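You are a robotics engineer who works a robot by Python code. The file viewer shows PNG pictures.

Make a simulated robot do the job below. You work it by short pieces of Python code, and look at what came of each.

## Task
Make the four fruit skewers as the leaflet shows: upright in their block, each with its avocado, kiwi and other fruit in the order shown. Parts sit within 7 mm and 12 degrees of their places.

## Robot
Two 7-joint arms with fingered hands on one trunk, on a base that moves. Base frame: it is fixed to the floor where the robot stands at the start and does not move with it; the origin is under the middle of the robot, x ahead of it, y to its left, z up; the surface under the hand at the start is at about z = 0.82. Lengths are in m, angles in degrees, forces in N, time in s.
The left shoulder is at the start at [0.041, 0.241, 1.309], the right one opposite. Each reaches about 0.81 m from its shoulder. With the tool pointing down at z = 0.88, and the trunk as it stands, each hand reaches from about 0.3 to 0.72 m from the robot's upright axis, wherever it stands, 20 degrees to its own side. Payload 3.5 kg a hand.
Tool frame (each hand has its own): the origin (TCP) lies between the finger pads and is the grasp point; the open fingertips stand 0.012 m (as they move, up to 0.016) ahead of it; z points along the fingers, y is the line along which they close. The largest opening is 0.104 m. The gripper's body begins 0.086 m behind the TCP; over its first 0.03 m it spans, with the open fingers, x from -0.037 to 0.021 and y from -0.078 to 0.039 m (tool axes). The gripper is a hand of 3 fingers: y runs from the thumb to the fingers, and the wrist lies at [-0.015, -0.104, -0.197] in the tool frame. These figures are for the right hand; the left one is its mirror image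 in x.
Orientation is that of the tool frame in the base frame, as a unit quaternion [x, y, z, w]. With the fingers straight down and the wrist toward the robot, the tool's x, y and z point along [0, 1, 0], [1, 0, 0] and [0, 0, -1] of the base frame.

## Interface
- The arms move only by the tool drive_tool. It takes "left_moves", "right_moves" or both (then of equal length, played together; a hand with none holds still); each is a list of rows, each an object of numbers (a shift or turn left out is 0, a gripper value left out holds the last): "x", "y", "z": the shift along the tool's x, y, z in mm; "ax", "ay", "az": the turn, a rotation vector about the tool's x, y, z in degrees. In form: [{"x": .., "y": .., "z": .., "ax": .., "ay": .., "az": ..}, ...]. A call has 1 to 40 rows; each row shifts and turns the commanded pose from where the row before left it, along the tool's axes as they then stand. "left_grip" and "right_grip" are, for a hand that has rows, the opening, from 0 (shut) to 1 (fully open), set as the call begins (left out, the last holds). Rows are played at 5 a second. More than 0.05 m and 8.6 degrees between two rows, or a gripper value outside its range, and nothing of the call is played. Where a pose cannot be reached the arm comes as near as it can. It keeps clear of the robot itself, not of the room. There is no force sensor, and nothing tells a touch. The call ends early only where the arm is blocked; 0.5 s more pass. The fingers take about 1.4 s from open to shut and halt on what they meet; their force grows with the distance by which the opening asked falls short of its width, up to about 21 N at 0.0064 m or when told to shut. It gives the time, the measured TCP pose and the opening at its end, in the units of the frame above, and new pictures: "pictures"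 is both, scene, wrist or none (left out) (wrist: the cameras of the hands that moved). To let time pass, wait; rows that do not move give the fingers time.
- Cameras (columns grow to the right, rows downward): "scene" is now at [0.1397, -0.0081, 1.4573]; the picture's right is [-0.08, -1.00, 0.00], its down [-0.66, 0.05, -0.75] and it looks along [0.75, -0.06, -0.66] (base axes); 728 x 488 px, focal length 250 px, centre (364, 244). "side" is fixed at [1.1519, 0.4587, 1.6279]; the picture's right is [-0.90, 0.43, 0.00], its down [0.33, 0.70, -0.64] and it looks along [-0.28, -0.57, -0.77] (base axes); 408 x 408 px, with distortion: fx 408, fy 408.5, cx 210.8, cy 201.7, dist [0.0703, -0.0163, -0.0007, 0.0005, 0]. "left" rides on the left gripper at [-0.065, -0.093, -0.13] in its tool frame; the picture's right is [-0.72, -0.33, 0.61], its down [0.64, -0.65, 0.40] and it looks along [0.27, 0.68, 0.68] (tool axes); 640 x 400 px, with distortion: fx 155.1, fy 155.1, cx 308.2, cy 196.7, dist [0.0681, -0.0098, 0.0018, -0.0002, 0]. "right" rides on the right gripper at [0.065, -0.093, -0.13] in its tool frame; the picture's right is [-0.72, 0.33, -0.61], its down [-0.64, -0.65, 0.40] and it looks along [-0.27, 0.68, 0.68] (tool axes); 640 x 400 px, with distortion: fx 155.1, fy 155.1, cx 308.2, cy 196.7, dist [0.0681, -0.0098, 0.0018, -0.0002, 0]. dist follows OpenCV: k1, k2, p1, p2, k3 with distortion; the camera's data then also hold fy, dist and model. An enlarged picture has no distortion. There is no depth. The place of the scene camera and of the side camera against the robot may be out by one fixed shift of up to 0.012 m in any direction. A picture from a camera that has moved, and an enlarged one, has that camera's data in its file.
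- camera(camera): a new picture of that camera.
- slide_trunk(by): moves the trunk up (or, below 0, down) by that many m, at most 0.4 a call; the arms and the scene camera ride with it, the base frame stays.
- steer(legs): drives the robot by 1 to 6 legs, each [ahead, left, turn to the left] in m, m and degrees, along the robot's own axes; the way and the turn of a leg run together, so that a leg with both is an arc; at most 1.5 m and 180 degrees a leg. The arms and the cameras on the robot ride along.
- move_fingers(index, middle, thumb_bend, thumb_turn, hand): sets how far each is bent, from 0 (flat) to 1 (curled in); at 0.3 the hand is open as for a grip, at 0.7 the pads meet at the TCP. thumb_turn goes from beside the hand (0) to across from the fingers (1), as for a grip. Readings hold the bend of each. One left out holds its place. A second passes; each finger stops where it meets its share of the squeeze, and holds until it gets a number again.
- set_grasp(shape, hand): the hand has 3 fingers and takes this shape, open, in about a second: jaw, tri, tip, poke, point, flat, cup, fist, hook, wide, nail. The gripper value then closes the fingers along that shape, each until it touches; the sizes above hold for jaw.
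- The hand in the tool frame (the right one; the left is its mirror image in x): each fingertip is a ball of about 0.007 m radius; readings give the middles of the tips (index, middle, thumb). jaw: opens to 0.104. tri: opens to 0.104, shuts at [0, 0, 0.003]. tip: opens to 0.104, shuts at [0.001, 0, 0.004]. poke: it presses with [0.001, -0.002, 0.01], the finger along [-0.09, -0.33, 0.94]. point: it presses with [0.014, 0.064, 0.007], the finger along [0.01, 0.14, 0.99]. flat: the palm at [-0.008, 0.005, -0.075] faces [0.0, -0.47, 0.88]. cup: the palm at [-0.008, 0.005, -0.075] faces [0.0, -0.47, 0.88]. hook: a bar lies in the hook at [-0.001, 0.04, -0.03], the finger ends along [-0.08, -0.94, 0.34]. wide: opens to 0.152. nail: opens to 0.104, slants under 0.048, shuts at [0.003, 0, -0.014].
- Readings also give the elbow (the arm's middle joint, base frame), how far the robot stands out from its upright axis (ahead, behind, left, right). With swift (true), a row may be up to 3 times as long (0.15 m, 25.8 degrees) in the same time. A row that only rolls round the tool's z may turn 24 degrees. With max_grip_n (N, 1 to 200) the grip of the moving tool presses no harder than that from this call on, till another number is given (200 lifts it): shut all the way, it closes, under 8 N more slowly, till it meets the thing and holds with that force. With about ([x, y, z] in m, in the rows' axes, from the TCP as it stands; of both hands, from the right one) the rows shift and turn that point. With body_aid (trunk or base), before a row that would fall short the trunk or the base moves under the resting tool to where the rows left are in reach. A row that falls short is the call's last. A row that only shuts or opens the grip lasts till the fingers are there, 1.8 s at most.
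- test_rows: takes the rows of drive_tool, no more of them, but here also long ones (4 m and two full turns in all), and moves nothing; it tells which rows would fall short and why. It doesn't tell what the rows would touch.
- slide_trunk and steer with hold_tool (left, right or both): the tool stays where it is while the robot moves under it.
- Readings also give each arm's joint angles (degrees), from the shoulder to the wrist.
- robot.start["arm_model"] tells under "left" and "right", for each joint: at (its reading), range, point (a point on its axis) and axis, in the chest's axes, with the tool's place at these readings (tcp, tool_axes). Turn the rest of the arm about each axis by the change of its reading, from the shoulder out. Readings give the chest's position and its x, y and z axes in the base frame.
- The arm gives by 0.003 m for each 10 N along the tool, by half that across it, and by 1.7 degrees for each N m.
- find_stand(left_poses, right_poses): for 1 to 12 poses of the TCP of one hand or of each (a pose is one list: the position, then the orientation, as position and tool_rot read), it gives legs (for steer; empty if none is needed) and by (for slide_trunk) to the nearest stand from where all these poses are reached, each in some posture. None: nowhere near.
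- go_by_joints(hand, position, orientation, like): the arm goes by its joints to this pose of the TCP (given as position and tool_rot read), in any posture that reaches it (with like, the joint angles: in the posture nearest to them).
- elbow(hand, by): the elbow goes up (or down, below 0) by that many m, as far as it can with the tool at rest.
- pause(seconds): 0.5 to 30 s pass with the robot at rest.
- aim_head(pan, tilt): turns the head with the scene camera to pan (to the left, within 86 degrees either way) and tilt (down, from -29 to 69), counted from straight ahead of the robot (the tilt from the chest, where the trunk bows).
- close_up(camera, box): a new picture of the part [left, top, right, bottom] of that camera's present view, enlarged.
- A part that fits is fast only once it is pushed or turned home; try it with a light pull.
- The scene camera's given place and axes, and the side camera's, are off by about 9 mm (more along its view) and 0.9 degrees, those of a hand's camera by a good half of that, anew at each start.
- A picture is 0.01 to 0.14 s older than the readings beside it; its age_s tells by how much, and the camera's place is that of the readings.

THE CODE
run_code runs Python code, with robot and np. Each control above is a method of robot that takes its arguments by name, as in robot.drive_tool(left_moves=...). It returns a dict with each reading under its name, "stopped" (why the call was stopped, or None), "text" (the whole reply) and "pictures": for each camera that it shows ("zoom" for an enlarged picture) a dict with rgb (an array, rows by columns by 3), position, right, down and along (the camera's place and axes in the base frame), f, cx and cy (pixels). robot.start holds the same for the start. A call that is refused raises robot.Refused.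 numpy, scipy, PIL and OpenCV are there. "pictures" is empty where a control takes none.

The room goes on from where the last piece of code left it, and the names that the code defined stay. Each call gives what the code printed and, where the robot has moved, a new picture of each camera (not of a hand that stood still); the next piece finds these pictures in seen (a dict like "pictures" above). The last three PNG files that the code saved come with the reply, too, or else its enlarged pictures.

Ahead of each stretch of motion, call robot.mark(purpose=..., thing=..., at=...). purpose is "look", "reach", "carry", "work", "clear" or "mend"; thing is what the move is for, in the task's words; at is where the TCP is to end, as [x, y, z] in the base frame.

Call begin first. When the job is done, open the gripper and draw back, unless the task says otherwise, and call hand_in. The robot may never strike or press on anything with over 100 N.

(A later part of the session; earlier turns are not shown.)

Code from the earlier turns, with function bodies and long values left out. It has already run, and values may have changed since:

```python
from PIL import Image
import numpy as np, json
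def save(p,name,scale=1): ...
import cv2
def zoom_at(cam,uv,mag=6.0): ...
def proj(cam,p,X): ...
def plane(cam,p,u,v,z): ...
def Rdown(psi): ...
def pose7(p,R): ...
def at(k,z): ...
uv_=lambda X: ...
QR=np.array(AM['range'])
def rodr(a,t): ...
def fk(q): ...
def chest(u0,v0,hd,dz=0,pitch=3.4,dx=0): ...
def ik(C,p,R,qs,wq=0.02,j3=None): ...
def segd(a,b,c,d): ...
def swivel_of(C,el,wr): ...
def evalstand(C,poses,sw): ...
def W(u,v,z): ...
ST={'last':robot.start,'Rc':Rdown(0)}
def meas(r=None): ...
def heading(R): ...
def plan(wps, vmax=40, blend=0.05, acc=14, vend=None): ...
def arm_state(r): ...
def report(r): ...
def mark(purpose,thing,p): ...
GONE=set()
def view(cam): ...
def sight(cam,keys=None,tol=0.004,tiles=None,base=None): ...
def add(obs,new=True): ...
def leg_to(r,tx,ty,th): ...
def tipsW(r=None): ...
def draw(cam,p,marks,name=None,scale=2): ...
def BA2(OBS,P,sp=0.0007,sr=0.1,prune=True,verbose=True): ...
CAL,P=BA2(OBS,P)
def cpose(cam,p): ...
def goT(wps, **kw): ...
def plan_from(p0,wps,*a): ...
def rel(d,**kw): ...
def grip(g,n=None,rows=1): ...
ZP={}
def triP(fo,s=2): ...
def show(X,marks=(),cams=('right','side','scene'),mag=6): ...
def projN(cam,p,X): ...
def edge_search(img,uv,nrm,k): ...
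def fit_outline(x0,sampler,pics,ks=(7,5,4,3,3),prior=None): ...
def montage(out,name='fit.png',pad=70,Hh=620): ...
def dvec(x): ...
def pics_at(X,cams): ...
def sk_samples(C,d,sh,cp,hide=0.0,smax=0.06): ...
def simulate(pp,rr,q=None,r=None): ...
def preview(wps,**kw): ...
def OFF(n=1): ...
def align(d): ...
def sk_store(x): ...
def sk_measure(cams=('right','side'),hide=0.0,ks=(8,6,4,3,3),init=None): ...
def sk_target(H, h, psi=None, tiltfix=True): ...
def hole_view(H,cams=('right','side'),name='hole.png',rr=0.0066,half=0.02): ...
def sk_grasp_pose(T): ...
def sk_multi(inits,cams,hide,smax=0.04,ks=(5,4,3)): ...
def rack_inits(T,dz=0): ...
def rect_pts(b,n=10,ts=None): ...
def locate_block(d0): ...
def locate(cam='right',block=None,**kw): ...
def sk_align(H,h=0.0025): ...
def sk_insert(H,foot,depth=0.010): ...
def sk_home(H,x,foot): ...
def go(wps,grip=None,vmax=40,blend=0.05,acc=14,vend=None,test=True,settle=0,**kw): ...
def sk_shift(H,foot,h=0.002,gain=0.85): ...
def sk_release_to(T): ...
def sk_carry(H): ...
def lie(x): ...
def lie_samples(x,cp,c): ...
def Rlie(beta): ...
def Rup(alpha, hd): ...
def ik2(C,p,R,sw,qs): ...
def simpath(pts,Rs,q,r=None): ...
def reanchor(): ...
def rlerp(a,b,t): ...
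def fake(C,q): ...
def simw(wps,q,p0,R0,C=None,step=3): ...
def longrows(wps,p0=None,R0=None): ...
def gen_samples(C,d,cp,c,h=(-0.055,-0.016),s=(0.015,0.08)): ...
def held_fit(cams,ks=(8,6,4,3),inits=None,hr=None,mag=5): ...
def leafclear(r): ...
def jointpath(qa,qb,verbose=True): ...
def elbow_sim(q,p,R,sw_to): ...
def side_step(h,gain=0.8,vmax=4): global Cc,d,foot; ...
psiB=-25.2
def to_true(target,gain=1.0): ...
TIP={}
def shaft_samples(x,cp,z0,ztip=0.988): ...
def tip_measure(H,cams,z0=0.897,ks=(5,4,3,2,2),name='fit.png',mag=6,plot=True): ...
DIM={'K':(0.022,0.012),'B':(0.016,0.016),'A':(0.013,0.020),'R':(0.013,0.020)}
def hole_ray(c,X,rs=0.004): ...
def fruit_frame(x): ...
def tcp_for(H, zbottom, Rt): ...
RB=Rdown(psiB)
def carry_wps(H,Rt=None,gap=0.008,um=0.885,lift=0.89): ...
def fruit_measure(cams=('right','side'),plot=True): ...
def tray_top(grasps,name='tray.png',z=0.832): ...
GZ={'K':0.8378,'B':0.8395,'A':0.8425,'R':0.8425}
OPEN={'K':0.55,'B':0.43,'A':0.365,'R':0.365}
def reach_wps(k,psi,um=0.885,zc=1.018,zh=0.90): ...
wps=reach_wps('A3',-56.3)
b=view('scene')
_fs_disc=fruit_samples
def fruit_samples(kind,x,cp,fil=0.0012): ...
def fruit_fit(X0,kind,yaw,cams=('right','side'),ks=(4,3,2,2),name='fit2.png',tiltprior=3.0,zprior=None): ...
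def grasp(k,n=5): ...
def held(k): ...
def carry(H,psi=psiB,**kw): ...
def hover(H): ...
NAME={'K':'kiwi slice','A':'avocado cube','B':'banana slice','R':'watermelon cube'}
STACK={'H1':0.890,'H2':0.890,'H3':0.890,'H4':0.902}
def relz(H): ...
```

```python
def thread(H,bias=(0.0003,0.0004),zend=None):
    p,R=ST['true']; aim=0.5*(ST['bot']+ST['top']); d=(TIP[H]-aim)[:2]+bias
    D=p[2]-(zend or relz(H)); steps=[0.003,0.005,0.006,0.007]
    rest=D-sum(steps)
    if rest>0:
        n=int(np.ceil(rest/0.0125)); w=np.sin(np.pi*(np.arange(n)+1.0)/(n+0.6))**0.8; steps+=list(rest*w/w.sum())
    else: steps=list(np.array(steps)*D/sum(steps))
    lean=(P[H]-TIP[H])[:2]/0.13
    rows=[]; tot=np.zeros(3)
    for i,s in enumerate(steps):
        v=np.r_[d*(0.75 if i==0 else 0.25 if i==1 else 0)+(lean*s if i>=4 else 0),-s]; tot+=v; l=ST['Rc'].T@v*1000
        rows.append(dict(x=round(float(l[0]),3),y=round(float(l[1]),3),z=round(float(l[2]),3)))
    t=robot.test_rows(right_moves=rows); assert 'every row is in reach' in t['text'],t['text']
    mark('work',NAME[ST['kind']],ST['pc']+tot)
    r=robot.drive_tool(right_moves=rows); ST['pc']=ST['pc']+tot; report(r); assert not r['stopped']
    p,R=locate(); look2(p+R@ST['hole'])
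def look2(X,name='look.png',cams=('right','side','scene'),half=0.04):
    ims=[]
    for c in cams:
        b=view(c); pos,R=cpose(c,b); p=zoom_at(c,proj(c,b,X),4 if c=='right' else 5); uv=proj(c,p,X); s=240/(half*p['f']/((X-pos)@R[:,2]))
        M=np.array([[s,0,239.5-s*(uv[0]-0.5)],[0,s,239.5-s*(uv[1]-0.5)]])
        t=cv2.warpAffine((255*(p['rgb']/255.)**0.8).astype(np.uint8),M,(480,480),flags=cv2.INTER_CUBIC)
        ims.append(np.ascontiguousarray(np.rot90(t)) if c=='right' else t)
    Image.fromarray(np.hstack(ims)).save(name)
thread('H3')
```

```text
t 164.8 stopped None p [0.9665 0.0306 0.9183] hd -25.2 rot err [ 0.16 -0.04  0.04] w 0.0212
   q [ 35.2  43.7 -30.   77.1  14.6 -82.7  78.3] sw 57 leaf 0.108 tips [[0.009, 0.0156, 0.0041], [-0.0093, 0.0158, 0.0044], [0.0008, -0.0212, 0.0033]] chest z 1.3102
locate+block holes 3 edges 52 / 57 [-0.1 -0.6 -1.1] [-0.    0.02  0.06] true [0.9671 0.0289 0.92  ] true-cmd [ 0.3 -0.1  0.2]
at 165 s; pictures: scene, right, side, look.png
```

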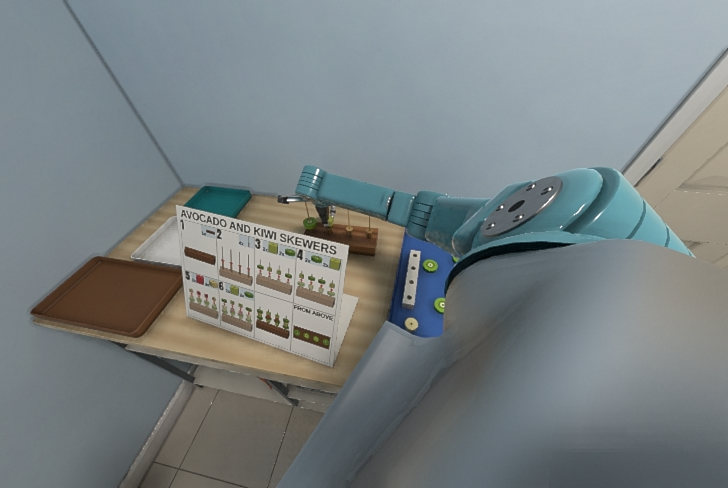

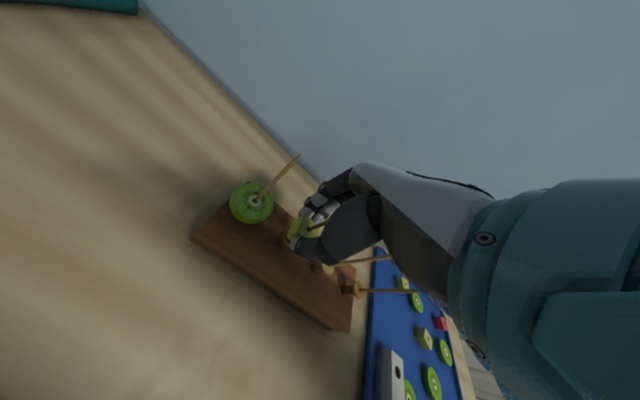

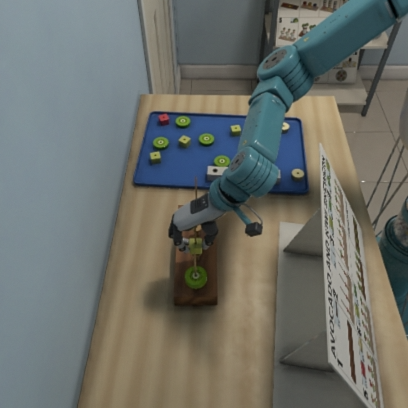

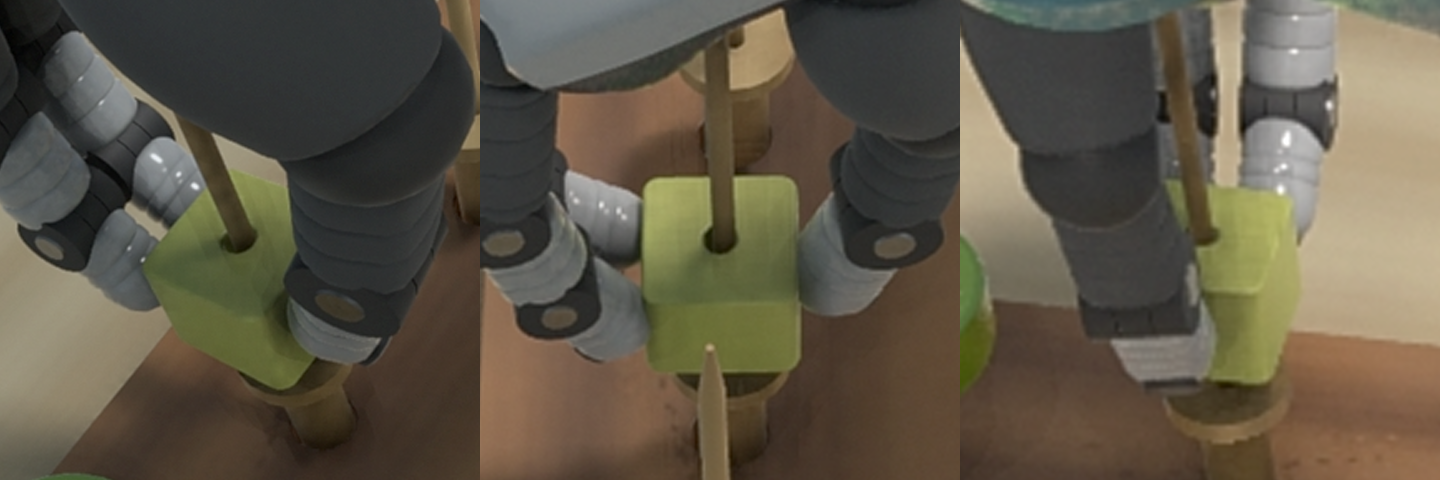

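```python
PLACED={'H1':[],'H2':[],'H3':[],'H4':['K']}
def release(H):
    kind=ST['kind']; mark('clear',NAME[kind],ST['pc']); grip(OPEN[kind]-(0.02 if kind=='K' else 0))
    STACK[H]+=DIM[kind][1]; PLACED[H].append(kind); p,R=locate()
    X=np.r_[(P[H]+(TIP[H]-P[H])*(STACK[H]-0.845)/0.143)[:2],STACK[H]]
    x=fruit_fit(X,kind,psiB,ks=(8,6,4,3,2,2)); print(H,PLACED[H],'top z err %.1f mm'%((x[2]-STACK[H])*1000),'yaw err %.1f'%(np.degrees(x[5]*10)-psiB))
    return x
x=release('H3')
```

```text
t 166.1 stopped None p [0.9667 0.0301 0.9186] hd -25.2 rot err [ 0.16 -0.04  0.04] w 0.0365
   q [ 35.2  43.7 -30.   77.1  14.6 -82.7  78.3] sw 57 leaf 0.108 tips [[0.0099, 0.0264, 0.0043], [-0.0083, 0.0262, 0.0037], [-0.0001, -0.0271, 0.0022]] chest z 1.3102
locate+block holes 3 edges 53 / 59 [-0.07 -0.68 -1.13] [-0.    0.01  0.06] true [0.9673 0.0285 0.9202] true-cmd [ 0.5 -0.5  0.4]
fit [0.9625 0.0276 0.9111] tilt [-0.1 -1.1] yaw -23.2 [('right', 32, 84), ('side', 63, 84)]
H3 ['A'] top z err 1.1 mm yaw err 2.0
at 166 s; pictures: scene, right, side, fit2.png
```

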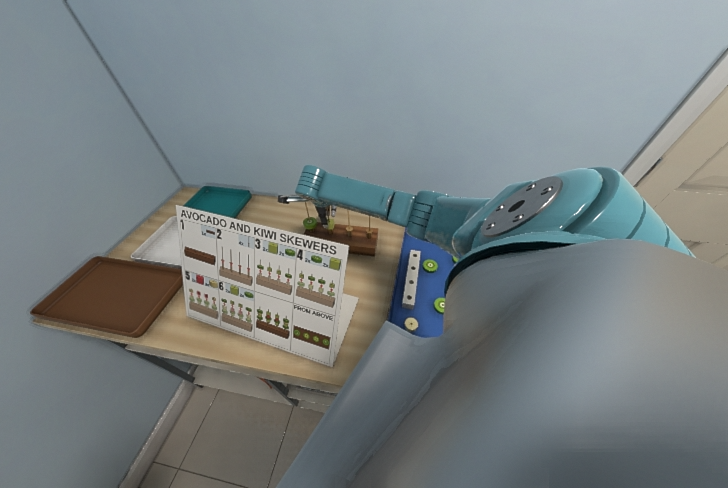

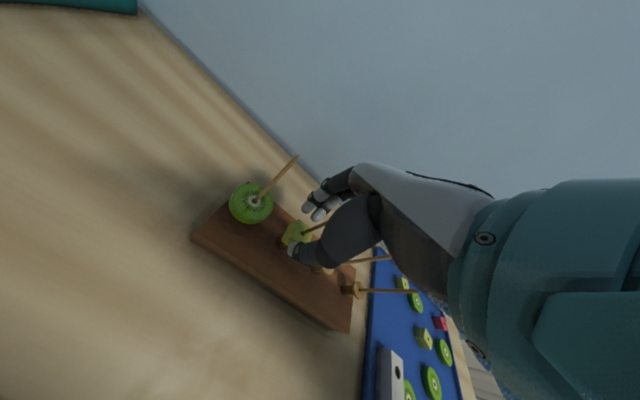

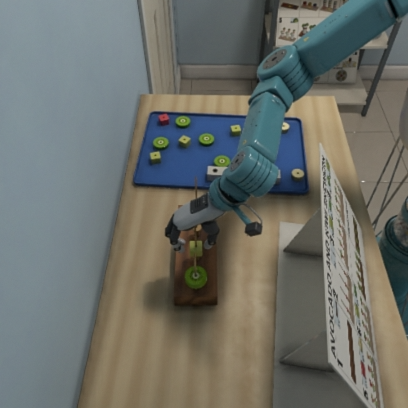

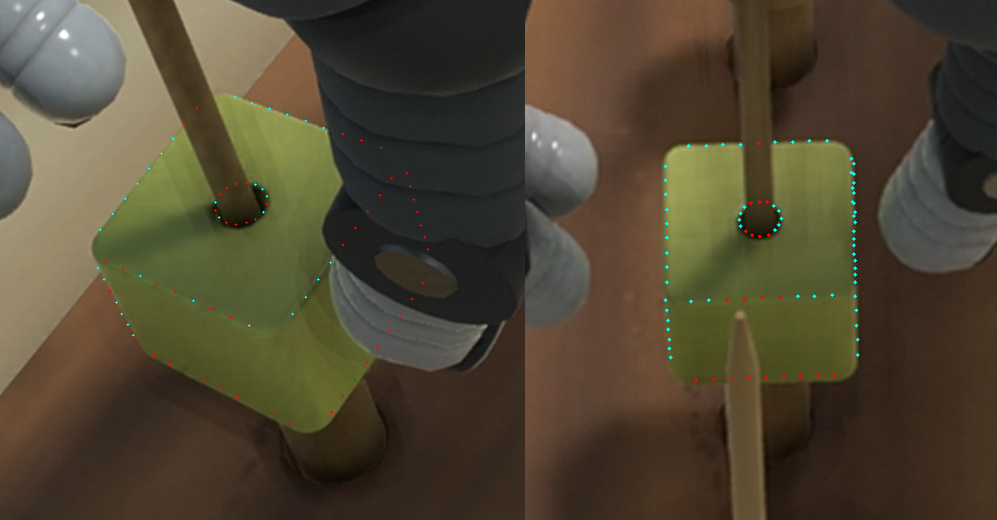

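```python
DIM['A']=DIM['R']=(0.013,0.0208); STACK['H3']=0.9108
def reach(k,psi,op=None,keep=False,**kw):
    mark('reach',NAME[k[0]],at(k,GZ[k[0]]))
    wps=reach_wps(k,psi,**kw); wps[-1]=(wps[-1][0]+[0,0,0.03],wps[-1][1])
    o=preview(wps+[(at(k,GZ[k[0]]),Rdown(psi))])
    t=robot.test_rows(right_moves=plan_from(ST['pc'],wps+[(at(k,GZ[k[0]]-0.002),Rdown(psi))],48,0.05,20,None)[0]); assert 'every row is in reach' in t['text'],t['text']
    assert min(x[2] for x in o)>0.074
    go(wps,grip=None if keep else (op or OPEN[k[0]]))
    p,R=locate(block=False)
    h=hole_ray('side',P[k]); 
    if h: print(k,'seen by side at',((plane('side',ZP['side'],*h[1],P[k][2])-P[k])*1000).round(1),np.round(h[2:],2))
    assert np.linalg.norm((p-P[k])[:2])<0.005
reach('A2',-11.6)
grasp('A2')
```

```text
end q [-23.  54.  23.  63.  49. -35.  23.] sw 79 min leaf 0.112 limit margin 18
t 170.1 stopped None p [ 0.9229 -0.3283  0.8709] hd -11.8 rot err [ 0.14 -0.18 -0.17] w 0.0371
   q [  8.   89.9 -64.9  68.9  29.5  -8.  103.6] sw 146 leaf 0.351 tips [[0.0099, 0.0264, 0.0043], [-0.0083, 0.0262, 0.0037], [-0.0002, -0.0283, 0.0033]] chest z 1.3117
locate right 4 [-0.34  0.57  0.36] [ 0.02 -0.02 -0.01] max 0.25
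   true [ 0.9238 -0.3282  0.8731] true-cmd [ 1.5 -0.3  0.9] rot [ 0.25 -0.01 -0.07]
A2 seen by side at [ 0.2 -0.2  0. ] [0.39 0.91]
t 171.3 stopped None p [ 0.922  -0.3271  0.8416] hd -11.8 rot err [ 0.16 -0.02 -0.17] w 0.0371
   q [  8.1  84.1 -64.   63.2  27.8  -7.6 102.6] sw 143 leaf 0.341 tips [[0.0099, 0.0264, 0.0043], [-0.0083, 0.0262, 0.0037], [-0.0002, -0.0283, 0.0033]] chest z 1.3117
t 172.4 stopped None p [ 0.922  -0.3271  0.8417] hd -11.8 rot err [ 0.16 -0.02 -0.17] w 0.0222
   q [  8.1  84.1 -64.   63.2  27.7  -7.6 102.7] sw 143 leaf 0.341 tips [[0.0083, 0.0168, 0.0039], [-0.0092, 0.0166, 0.0036], [-0.0002, -0.0205, 0.0025]] chest z 1.3117
locate right 3 [ 0.48 -0.02  0.26] [0.01 0.01 0.02] max 0.25
   true [ 0.923  -0.3259  0.8432] true-cmd [1.  1.5 1.6] rot [ 0.21 -0.02 -0.09]
hole [ 0.9203 -0.3274  0.8449] moved [-3.2  0.2  0. ] (np.float64(0.33663493763174207), np.float64(0.7898211840983215))
fit [ 0.9201 -0.3272  0.8456] tilt [0.  1.6] yaw -12.6 [('right', 42, 84), ('side', 75, 84)]
in tool [-2.  -2.4 -1.7] dyaw -0.9
at 172 s; pictures: scene, right, side, fit2.png
```

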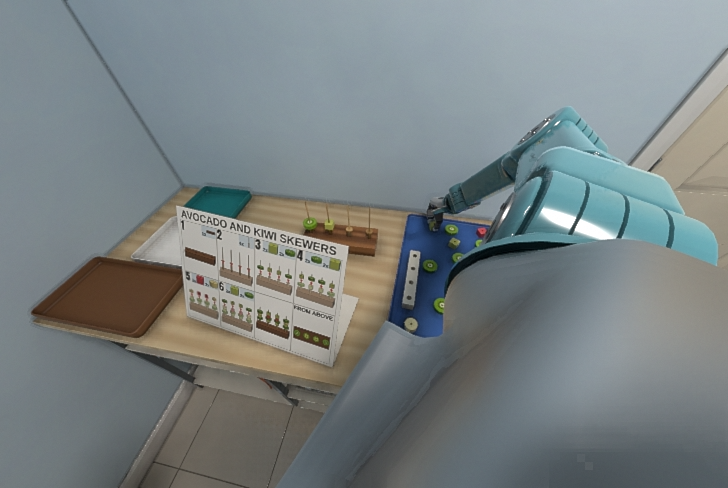

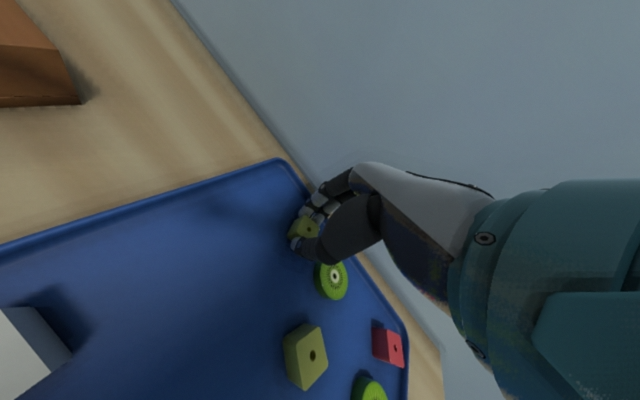

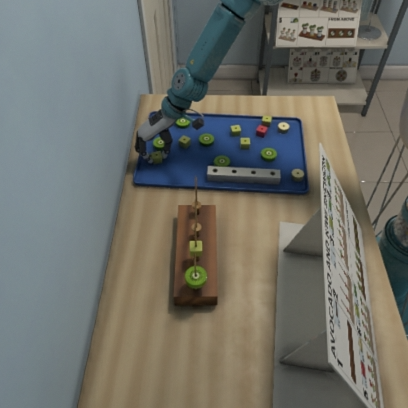

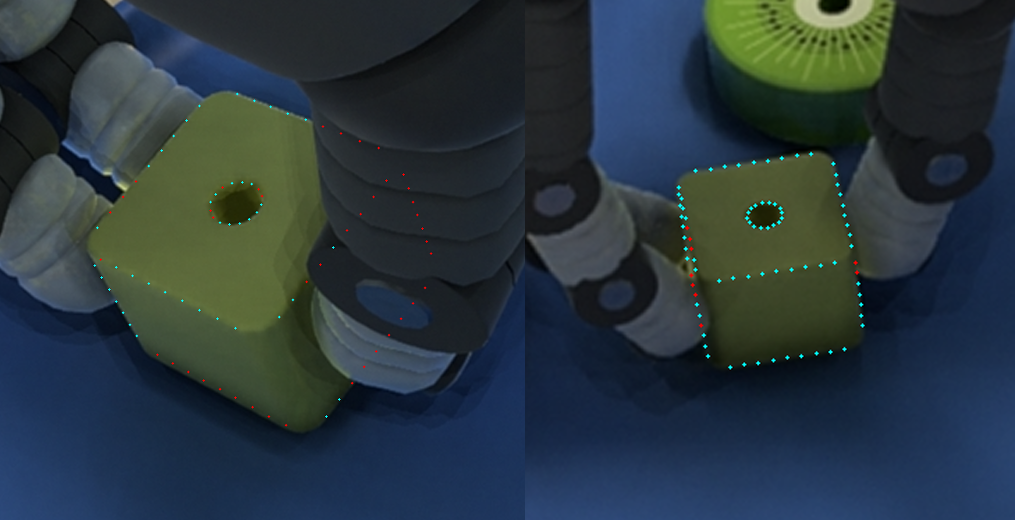

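```python
C,q,el,wr=arm_state(ST['last']); print(uv_(el),uv_(wr))
wps=carry_wps('H2'); o=simw(wps+[(at('H2',0.92),RB)],q,ST['pc'],ST['Rc'],step=1)
print(robot.test_rows(right_moves=plan_from(ST['pc'],wps+[(at('H2',0.92),RB)],40,0.05,14,None)[0])['text'])
```

```text
[0.7061 0.049  1.2551] [0.8702 0.1154 1.0384]
0 [0.97 0.16 0.85] [  7.  85. -64.  65.  27.  -8. 104.] 144 0.33
1 [0.97 0.16 0.86] [  7.  89. -63.  68.  27.  -8. 105.] 145 0.335
2 [0.96 0.17 0.89] [  7.  93. -63.  74.  29. -10. 105.] 146 0.341
3 [0.95 0.19 0.91] [  7.  98. -60.  82.  34. -17. 103.] 143 0.334
4 [0.94 0.21 0.94] [  7. 101. -56.  89.  39. -25. 102.] 139 0.31
5 [0.92 0.24 0.96] [  8. 102. -52.  95.  43. -32. 100.] 135 0.286
6 [0.91 0.26 0.98] [  9. 103. -47. 100.  46. -41.  99.] 129 0.267
7 [0.9  0.29 1.  ] [ 10. 102. -41. 103.  49. -50.  98.] 122 0.25
8 [0.88 0.32 1.02] [ 12.  97. -33. 105.  49. -62.  96.] 112 0.235
9 [0.87 0.35 1.02] [ 15.  88. -27. 105.  45. -74.  92.] 98 0.222
10 [0.85 0.38 1.02] [ 22.  77. -26. 104.  40. -84.  87.] 84 0.209
11 [0.84 0.41 1.02] [ 30.  68. -28. 102.  34. -91.  84.] 75 0.194
12 [0.83 0.43 1.  ] [ 31.  64. -30.  99.  31. -90.  84.] 73 0.174
13 [0.83 0.43 0.97] [ 29.  62. -32.  96.  28. -86.  86.] 74 0.155
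14 [0.83 0.43 0.94] [ 27.  60. -33.  93.  26. -83.  87.] 74 0.142
15 [0.83 0.43 0.93] [ 27.  59. -34.  92.  24. -81.  88.] 74 0.136
16 [0.83 0.43 0.92] [ 26.  59. -34.  91.  24. -80.  88.] 74 0.134
16 [0.83 0.43 0.92] [ 26.  59. -34.  91.  24. -80.  88.] 74 0.134
every row is in reach
right fingertips at the last pose, as now bent (base frame): [[0.955, -0.028, 0.916], [0.947, -0.044, 0.916], [0.917, -0.02, 0.917]]
at 172 s; pictures: scene, side
```

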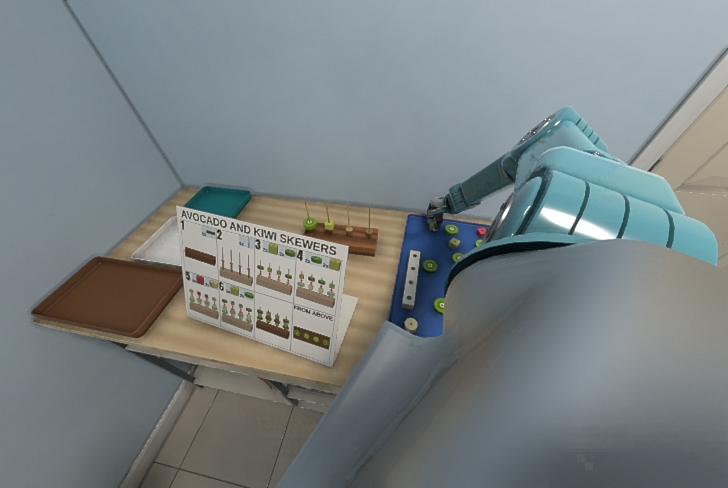

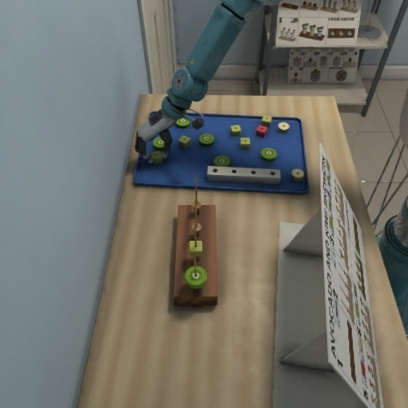

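```python
def tips_now(Hs=('H1','H2','H3','H4'),cams=('scene','side'),name=None):
    locate('scene',verbose=False); outs=[]
    for H in Hs:
        t,o=tip_measure(H,cams,z0=min(STACK[H]+0.018,0.962)); TIP[H]=t; outs+=o
    if name: montage(outs,name,pad=40,Hh=400)
tips_now()
carry('H2')
```

```text
H1 tip [ 0.9084 -0.0877  0.988 ] off hole [-0.2 -0.2] [('scene', 52, 52), ('side', 51, 52)]
H2 tip [ 0.9354 -0.0295  0.988 ] off hole [-0.4  0.1] [('scene', 52, 52), ('side', 51, 52)]
H3 tip [0.9626 0.0284 0.988 ] off hole [-0.4  0.2] [('scene', 52, 52), ('side', 49, 52)]
H4 tip [0.9897 0.0864 0.988 ] off hole [-0.5  0.4] [('scene', 52, 52), ('side', 45, 52)]
end q [ 26.  59. -34.  91.  24. -80.  88.] sw 75 min leaf 0.134 limit margin 23
t 175.6 stopped None p [ 0.937  -0.0273  1.0136] hd -25.2 rot err [0.25 0.03 0.04] w 0.022
   q [ 32.1  64.2 -29.6  99.4  31.3 -91.6  83.7] sw 72 leaf 0.180 tips [[0.0083, 0.0156, 0.0046], [-0.008, 0.0159, 0.0037], [-0.0002, -0.0205, 0.0025]] chest z 1.3117
locate+block holes 6 edges 58 / 64 [-1.64  0.09  0.37] [-0.02 -0.01  0.07] true [ 0.938  -0.0278  1.0155] true-cmd [0.1 0.6 0.7]
{'right': (np.float64(0.51), np.float64(0.87)), 'side': (np.float64(0.56), np.float64(0.95))}
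hole [ 0.9349 -0.0286  1.0171] [0.05, 0.05] in tool [-2.07 -2.54 -1.69] was [-2.03 -2.37 -1.69]
fit [ 0.9348 -0.0286  1.0176] tilt [-0.1 -0.7] yaw -24.6 [('right', 44, 84), ('side', 80, 84)]
underside hole [ 0.9349 -0.0284  0.9964] tip-bot [ 0.6 -1.1 -8.4] tip-top [ 0.6 -0.9]
at 176 s; pictures: scene, right, side, fit2.png
```

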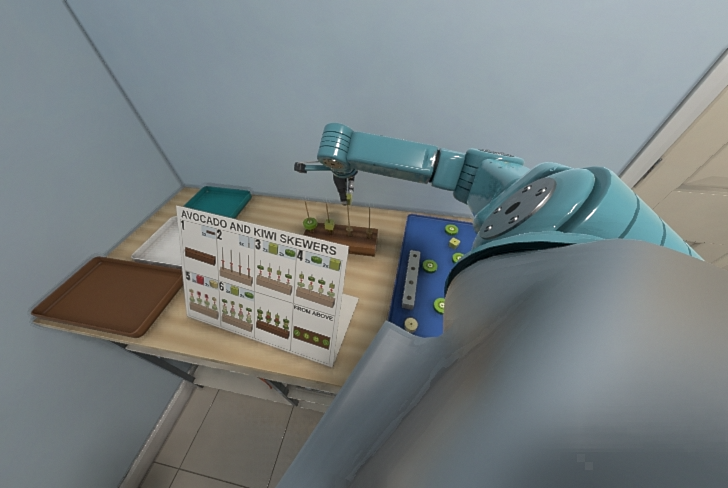

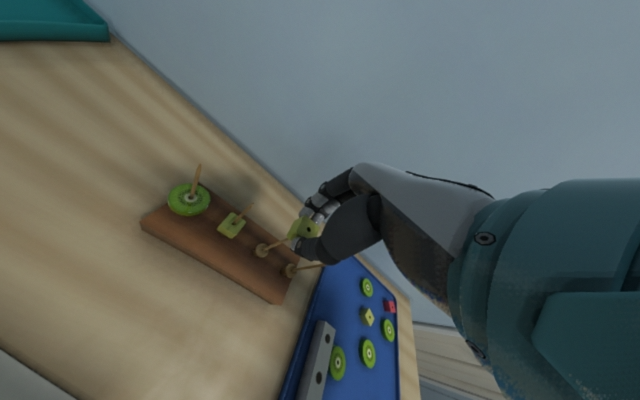

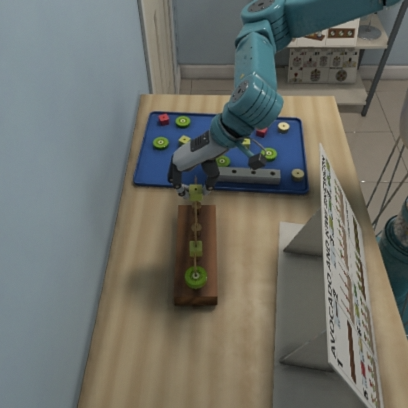

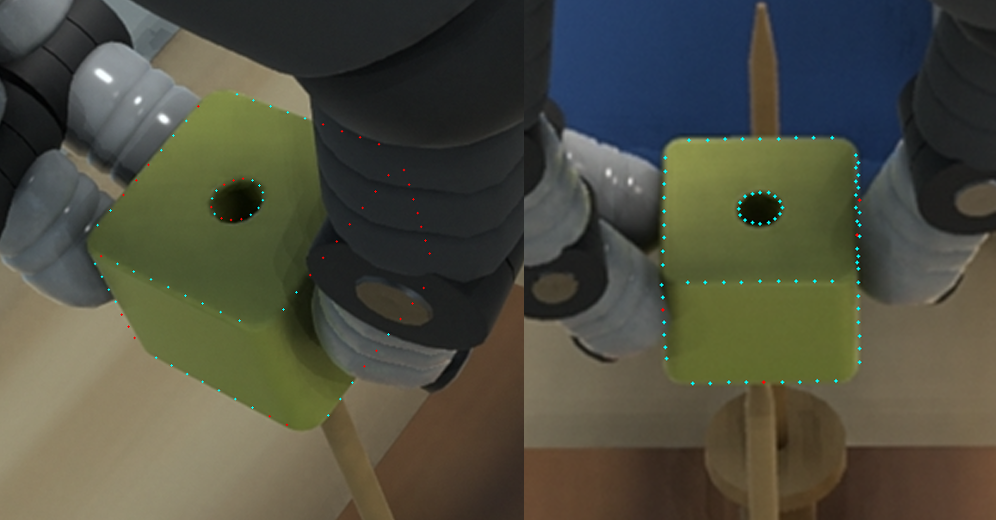

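```python
def still_held():
    p,R=ST['true']; X=p+R@ST['hole']; x=fruit_fit(X+[0,0,0.0004],ST['kind'],heading(R)+ST['dyaw'],name=None,ks=(5,3,2,2))
    sl=(R.T@(x[:3]-X))*1000; print('slip',sl.round(1)); return np.abs(sl).max()<2.2 and np.abs(np.degrees(x[3:5]*10)).max()<6
thread('H2',bias=(0.0001,0.0002))
assert still_held()
x=release('H2')
```

```text
t 177.9 stopped None p [ 0.9392 -0.0287  0.9204] hd -25.2 rot err [0.25 0.03 0.04] w 0.0228
   q [ 25.9  57.8 -32.9  90.   23.3 -80.2  87. ] sw 73 leaf 0.135 tips [[0.009, 0.0165, 0.0039], [-0.0093, 0.0158, 0.0033], [0.0, -0.0215, 0.0024]] chest z 1.3117
locate+block holes 3 edges 43 / 49 [-0.   -1.13  0.07] [0.01 0.01 0.07] true [ 0.9385 -0.0292  0.9212] true-cmd [-0.3  0.1  0.4]
fit [ 0.9351 -0.0301  0.924 ] tilt [ 0.4 -1.5] yaw -24.6 [('right', 36, 84), ('side', 63, 84)]
slip [-0.1 -0.2 -1.1]
t 179.3 stopped None p [ 0.9391 -0.0287  0.9207] hd -25.2 rot err [0.25 0.03 0.04] w 0.0382
   q [ 25.9  57.9 -32.9  90.1  23.3 -80.2  87. ] sw 73 leaf 0.135 tips [[0.0092, 0.025, 0.0041], [-0.0093, 0.0264, 0.0039], [0.0004, -0.0267, 0.0031]] chest z 1.3117
locate+block holes 3 edges 44 / 48 [ 0.05 -1.21 -0.04] [0.01 0.   0.06] true [ 0.9384 -0.0292  0.9215] true-cmd [-0.4  0.1  0.7]
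fit [ 0.9342 -0.0305  0.9104] tilt [-0.2 -1.9] yaw -25.5 [('right', 41, 84), ('side', 65, 84)]
H2 ['A'] top z err -0.4 mm yaw err -0.3
at 179 s; pictures: scene, right, side, look.png, fit2.png
```

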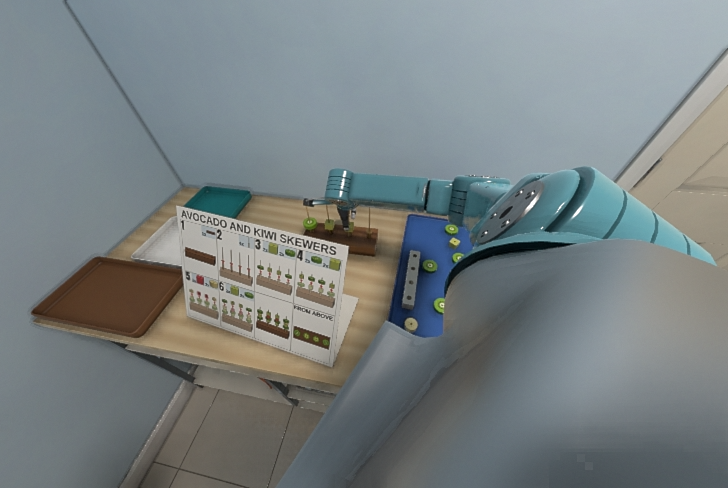

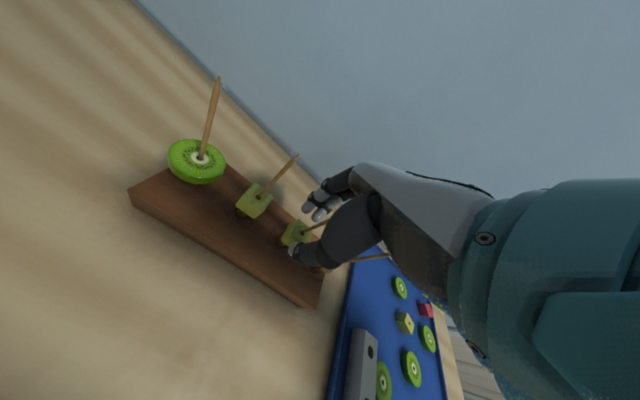

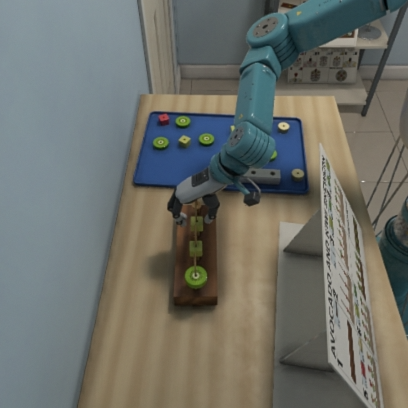

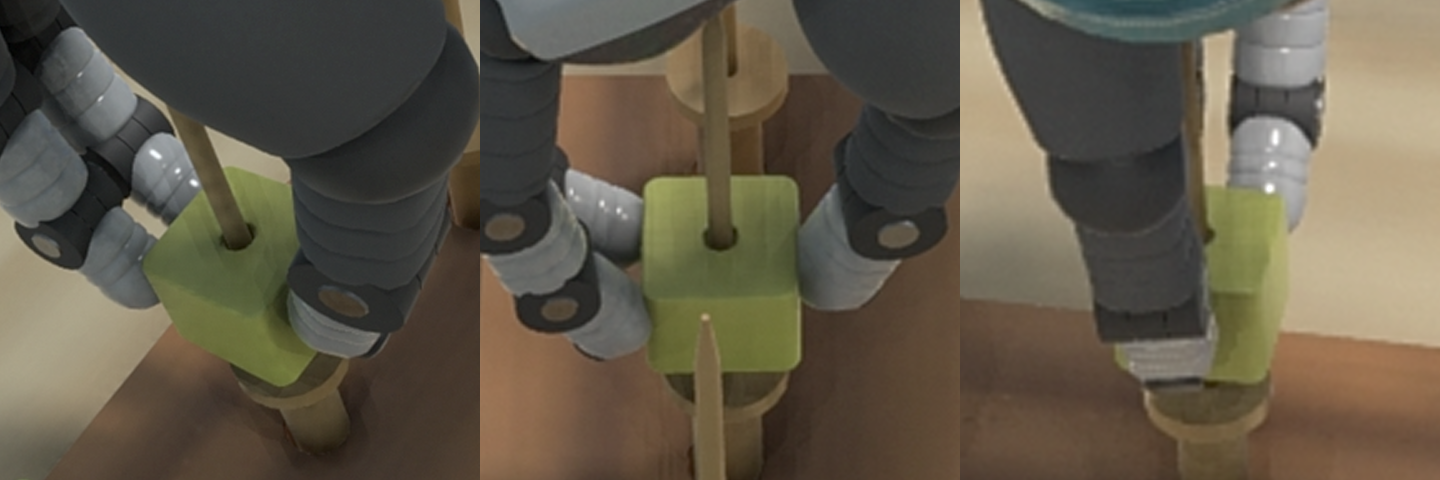

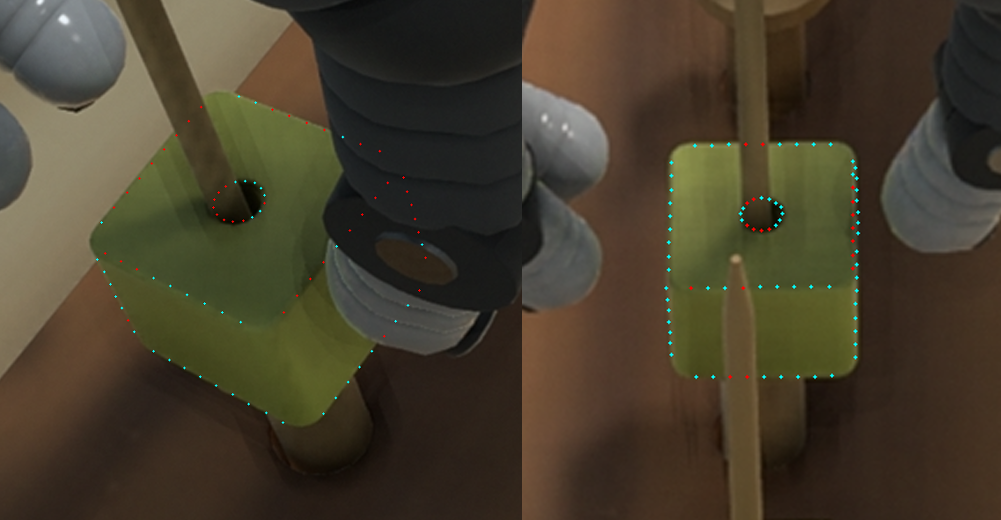

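```python
reach('K2',-48)
grasp('K2')
tips_now()
```

```text
end q [  2.  85. -59.  67.  44. -30. 117.] sw 144 min leaf 0.138 limit margin 22
t 182.8 stopped None p [ 0.887  -0.3773  0.8675] hd -47.8 rot err [-0.08  0.21  0.2 ] w 0.0557
   q [  1.8  90.7 -59.8  73.4  45.7 -30.9 118.9] sw 146 leaf 0.342 tips [[0.0091, 0.0356, 0.0036], [-0.0088, 0.0356, 0.0038], [0.0003, -0.0359, 0.0019]] chest z 1.3115
locate right 3 [-1.42 -0.5   0.04] [0.01 0.02 0.02] max 0.34
   true [ 0.8882 -0.3782  0.868 ] true-cmd [1.1 1.3 0.5] rot [-0.01  0.15  0.12]
K2 seen by side at [ 0.1 -0.1  0. ] [0.49 0.86]
t 184.1 stopped None p [ 0.8862 -0.3791  0.8356] hd -47.8 rot err [-0.08  0.21  0.2 ] w 0.0557
   q [  2.5  84.7 -59.2  67.3  43.5 -30.4 117.5] sw 144 leaf 0.337 tips [[0.0091, 0.0356, 0.0036], [-0.0088, 0.0356, 0.0038], [0.0003, -0.0359, 0.0019]] chest z 1.3115
t 185.5 stopped None p [ 0.8863 -0.3789  0.8356] hd -47.8 rot err [-0.08  0.21  0.2 ] w 0.0368
   q [  2.5  84.7 -59.2  67.3  43.5 -30.5 117.6] sw 144 leaf 0.337 tips [[0.0081, 0.0245, 0.0031], [-0.0094, 0.0227, 0.0029], [0.0001, -0.0273, 0.0037]] chest z 1.3115
locate right 2 [-0.05 -0.85  0.57] [-0.01  0.    0.02] max 0.08
   true [ 0.8866 -0.3802  0.8373] true-cmd [-0.6  0.2 -0. ] rot [-0.16  0.11  0.09]
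hole [ 0.8873 -0.377   0.8369] moved [-1.1  2.2  0. ] (np.float64(0.4824886187075423), np.float64(0.909007880262172))
fit [ 0.8875 -0.3771  0.8364] tilt [0.3 2.5] yaw -47.9 [('right', 44, 68), ('side', 66, 68)]
in tool [ 2.6 -1.9  0.4] dyaw 0.0
H1 tip [ 0.9084 -0.0876  0.988 ] off hole [-0.2 -0.1] [('scene', 52, 52), ('side', 51, 52)]
H2 tip [ 0.9353 -0.0296  0.988 ] off hole [-0.5  0. ] [('scene', 52, 52), ('side', 50, 52)]
H3 tip [0.9626 0.0284 0.988 ] off hole [-0.5  0.2] [('scene', 52, 52), ('side', 48, 52)]
H4 tip [0.9898 0.0864 0.988 ] off hole [-0.5  0.5] [('scene', 52, 52), ('side', 46, 52)]
at 185 s; pictures: scene, right, side, fit2.png
```

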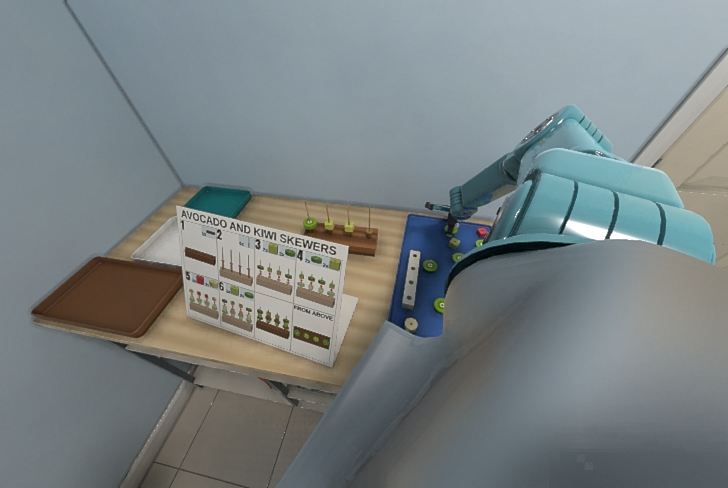

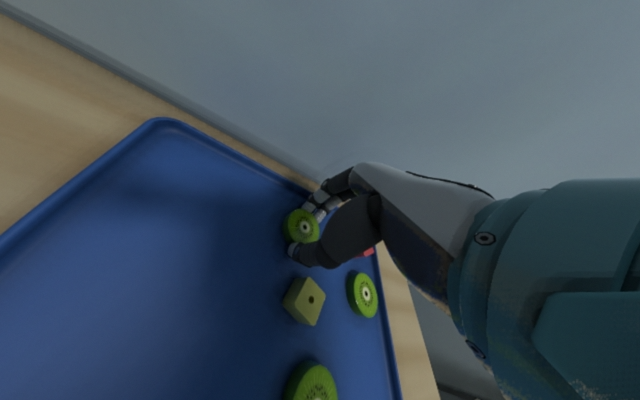

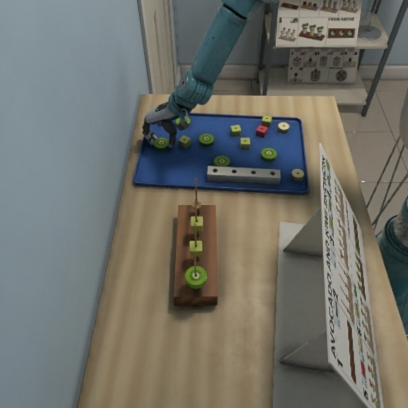

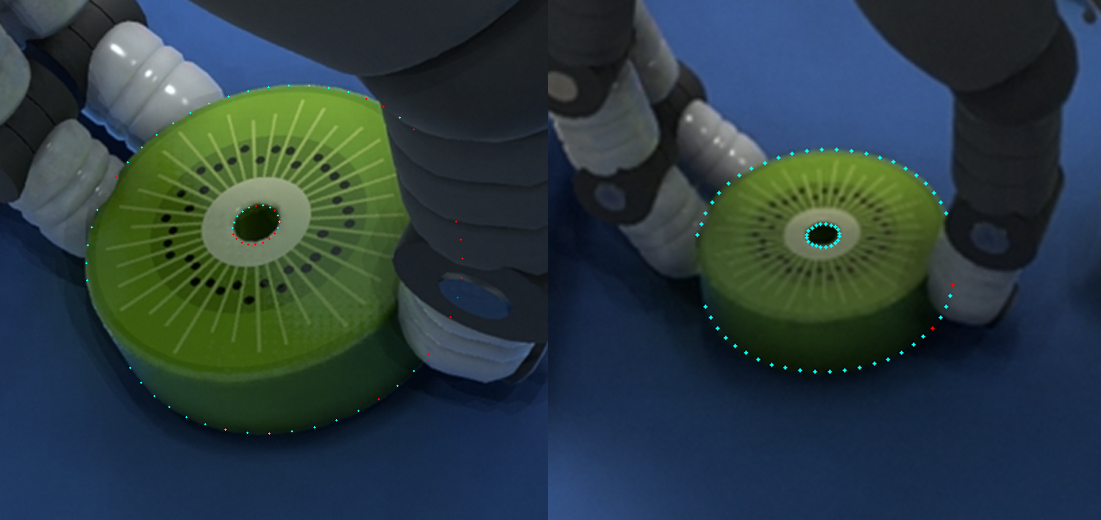

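```python
DIM['K']=(0.022,0.0118)
wps=carry_wps('H1'); C,q,el,wr=arm_state(ST['last']); o=simw(wps+[(at('H1',0.92),RB)],q,ST['pc'],ST['Rc'],step=3)
Q=np.array([a[0] for a in o]); assert np.minimum(Q-QR[:,0],QR[:,1]-Q).min()>10
def carry(H,psi=psiB,**kw):
    Rt=Rdown(psi); wps=carry_wps(H,Rt,**kw)
    o=preview(wps+[(at(H,relz(H)),Rt)]); Q=np.array([a[0] for a in o])
    assert np.minimum(Q-QR[:,0],QR[:,1]-Q)[-6:].min()>8 and min(x[2] for x in o)>0.074
    mark('carry',NAME[ST['kind']],at(H,relz(H)))
    go(wps,settle=1); return hover(H)
carry('H1')
```

```text
0 [0.96 0.1  0.84] [  2.  86. -59.  69.  44. -30. 118.] 145 0.332
3 [0.95 0.12 0.91] [  2.  99. -59.  84.  45. -33. 121.] 148 0.334
6 [0.92 0.2  0.96] [  5. 106. -52.  99.  45. -41. 116.] 139 0.28
9 [0.88 0.29 1.01] [  5. 106. -38. 108.  49. -51. 105.] 126 0.241
12 [0.84 0.36 1.  ] [  9.  79. -19. 108.  38. -81.  93.] 90 0.18
15 [0.84 0.36 0.93] [  9.  70. -25. 101.  28. -76.  93.] 86 0.146
16 [0.84 0.36 0.92] [  9.  69. -25. 100.  27. -75.  93.] 86 0.145
end q [  9.  69. -25. 100.  27. -75.  93.] sw 86 min leaf 0.145 limit margin 34
t 188.5 stopped None p [ 0.908  -0.0889  1.0072] hd -25.2 rot err [-0.06  0.1   0.04] w 0.0352
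   q [ 10.7  80.2 -20.3 108.8  39.  -81.2  92.9] sw 90 leaf 0.186 tips [[0.0081, 0.0239, 0.0041], [-0.0094, 0.0227, 0.0029], [0.0005, -0.0276, 0.0022]] chest z 1.3115
locate+block holes 5 edges 63 / 63 [ 0.36 -1.    1.  ] [-0.07 -0.08  0.04] true [ 0.9085 -0.0892  1.0081] true-cmd [-0.   1.3  0.2]
{'right': (np.float64(0.53), np.float64(0.87)), 'side': (np.float64(0.52), np.float64(0.92))}
hole [ 0.9087 -0.086   1.0068] [0.12, 0.12] in tool [ 2.97 -1.17  1.35] was [ 2.6  -1.92  0.39]
fit [ 0.9087 -0.0855  1.0068] tilt [0.4 4.1] yaw -25.1 [('right', 45, 68), ('side', 53, 68)]
underside hole [ 0.9087 -0.0869  0.995 ] tip-bot [-0.2 -0.7 -7. ] tip-top [-0.3 -1.6]
at 189 s; pictures: scene, right, side, fit2.png
```

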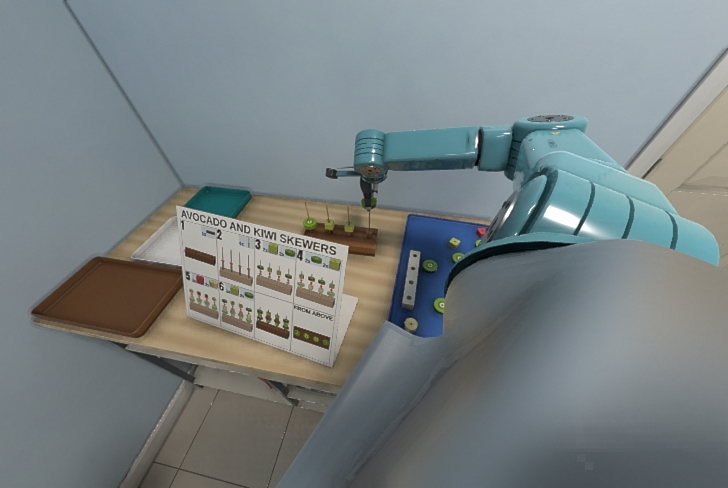

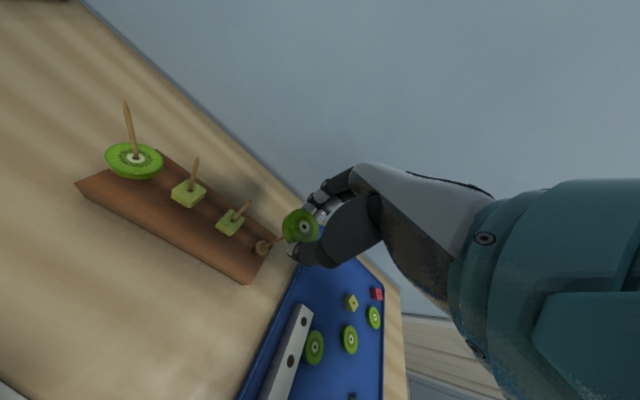

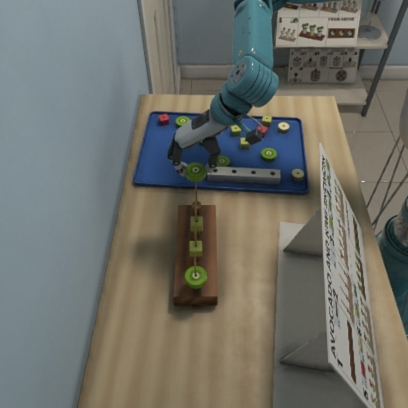

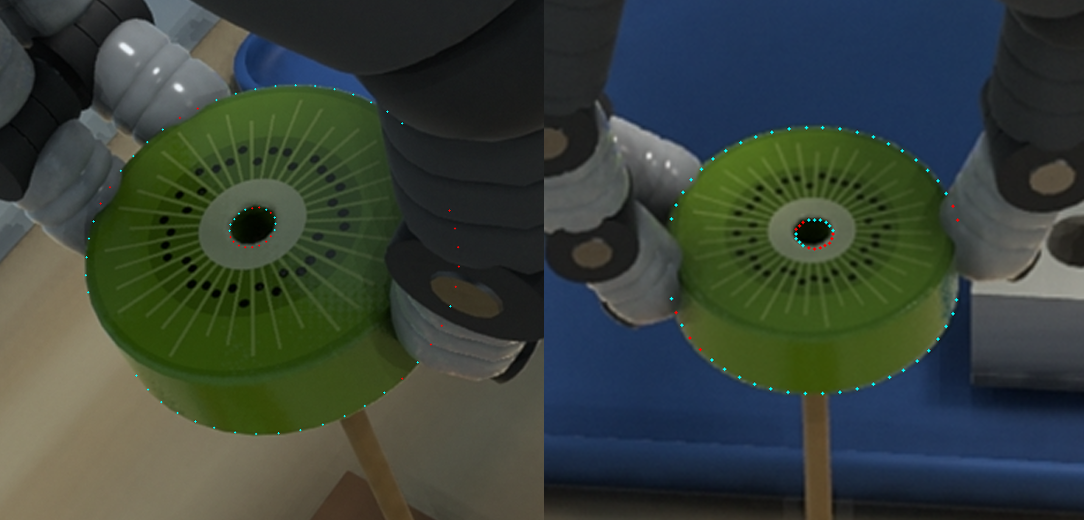

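```python
DIM['K']=(0.022,0.0126); STACK['H4']=0.9026
thread('H1',bias=(0.0001,0.0001))
assert still_held()
x=release('H1')
```

```text
t 191.0 stopped None p [ 0.9081 -0.0911  0.92  ] hd -25.2 rot err [-0.06  0.1   0.04] w 0.0347
   q [  8.5  70.  -25.4 100.   27.8 -74.2  93.8] sw 88 leaf 0.147 tips [[0.0081, 0.0239, 0.0041], [-0.0095, 0.0219, 0.0046], [0.0003, -0.0278, 0.0033]] chest z 1.3115
locate+block holes 5 edges 55 / 62 [-0.29 -1.35  1.06] [-0.01 -0.01  0.13] true [ 0.9086 -0.0918  0.921 ] true-cmd [ 0.  -0.3 -0.3]
fit [ 0.9091 -0.0874  0.9199] tilt [0.9 2. ] yaw -25.1 [('right', 42, 68), ('side', 60, 68)]
slip [ 1.2 -0.2 -0.3]
t 192.5 stopped None p [ 0.9081 -0.0912  0.9199] hd -25.2 rot err [-0.06  0.1   0.04] w 0.0546
   q [  8.5  70.  -25.4 100.   27.7 -74.2  93.9] sw 88 leaf 0.147 tips [[0.0089, 0.035, 0.0043], [-0.0089, 0.0342, 0.0042], [0.0, -0.0368, 0.0034]] chest z 1.3115
locate+block holes 5 edges 54 / 58 [-0.39 -1.51  1.06] [ 0.   -0.01  0.13] true [ 0.9085 -0.0919  0.9208] true-cmd [-0.1 -0.4 -0.4]
fit [ 0.9085 -0.0869  0.9027] tilt [-0.5  1.2] yaw -25.2 [('right', 55, 68), ('side', 59, 68)]
H1 ['K'] top z err 0.1 mm yaw err -0.0
at 192 s; pictures: scene, right, side, look.png, fit2.png
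```

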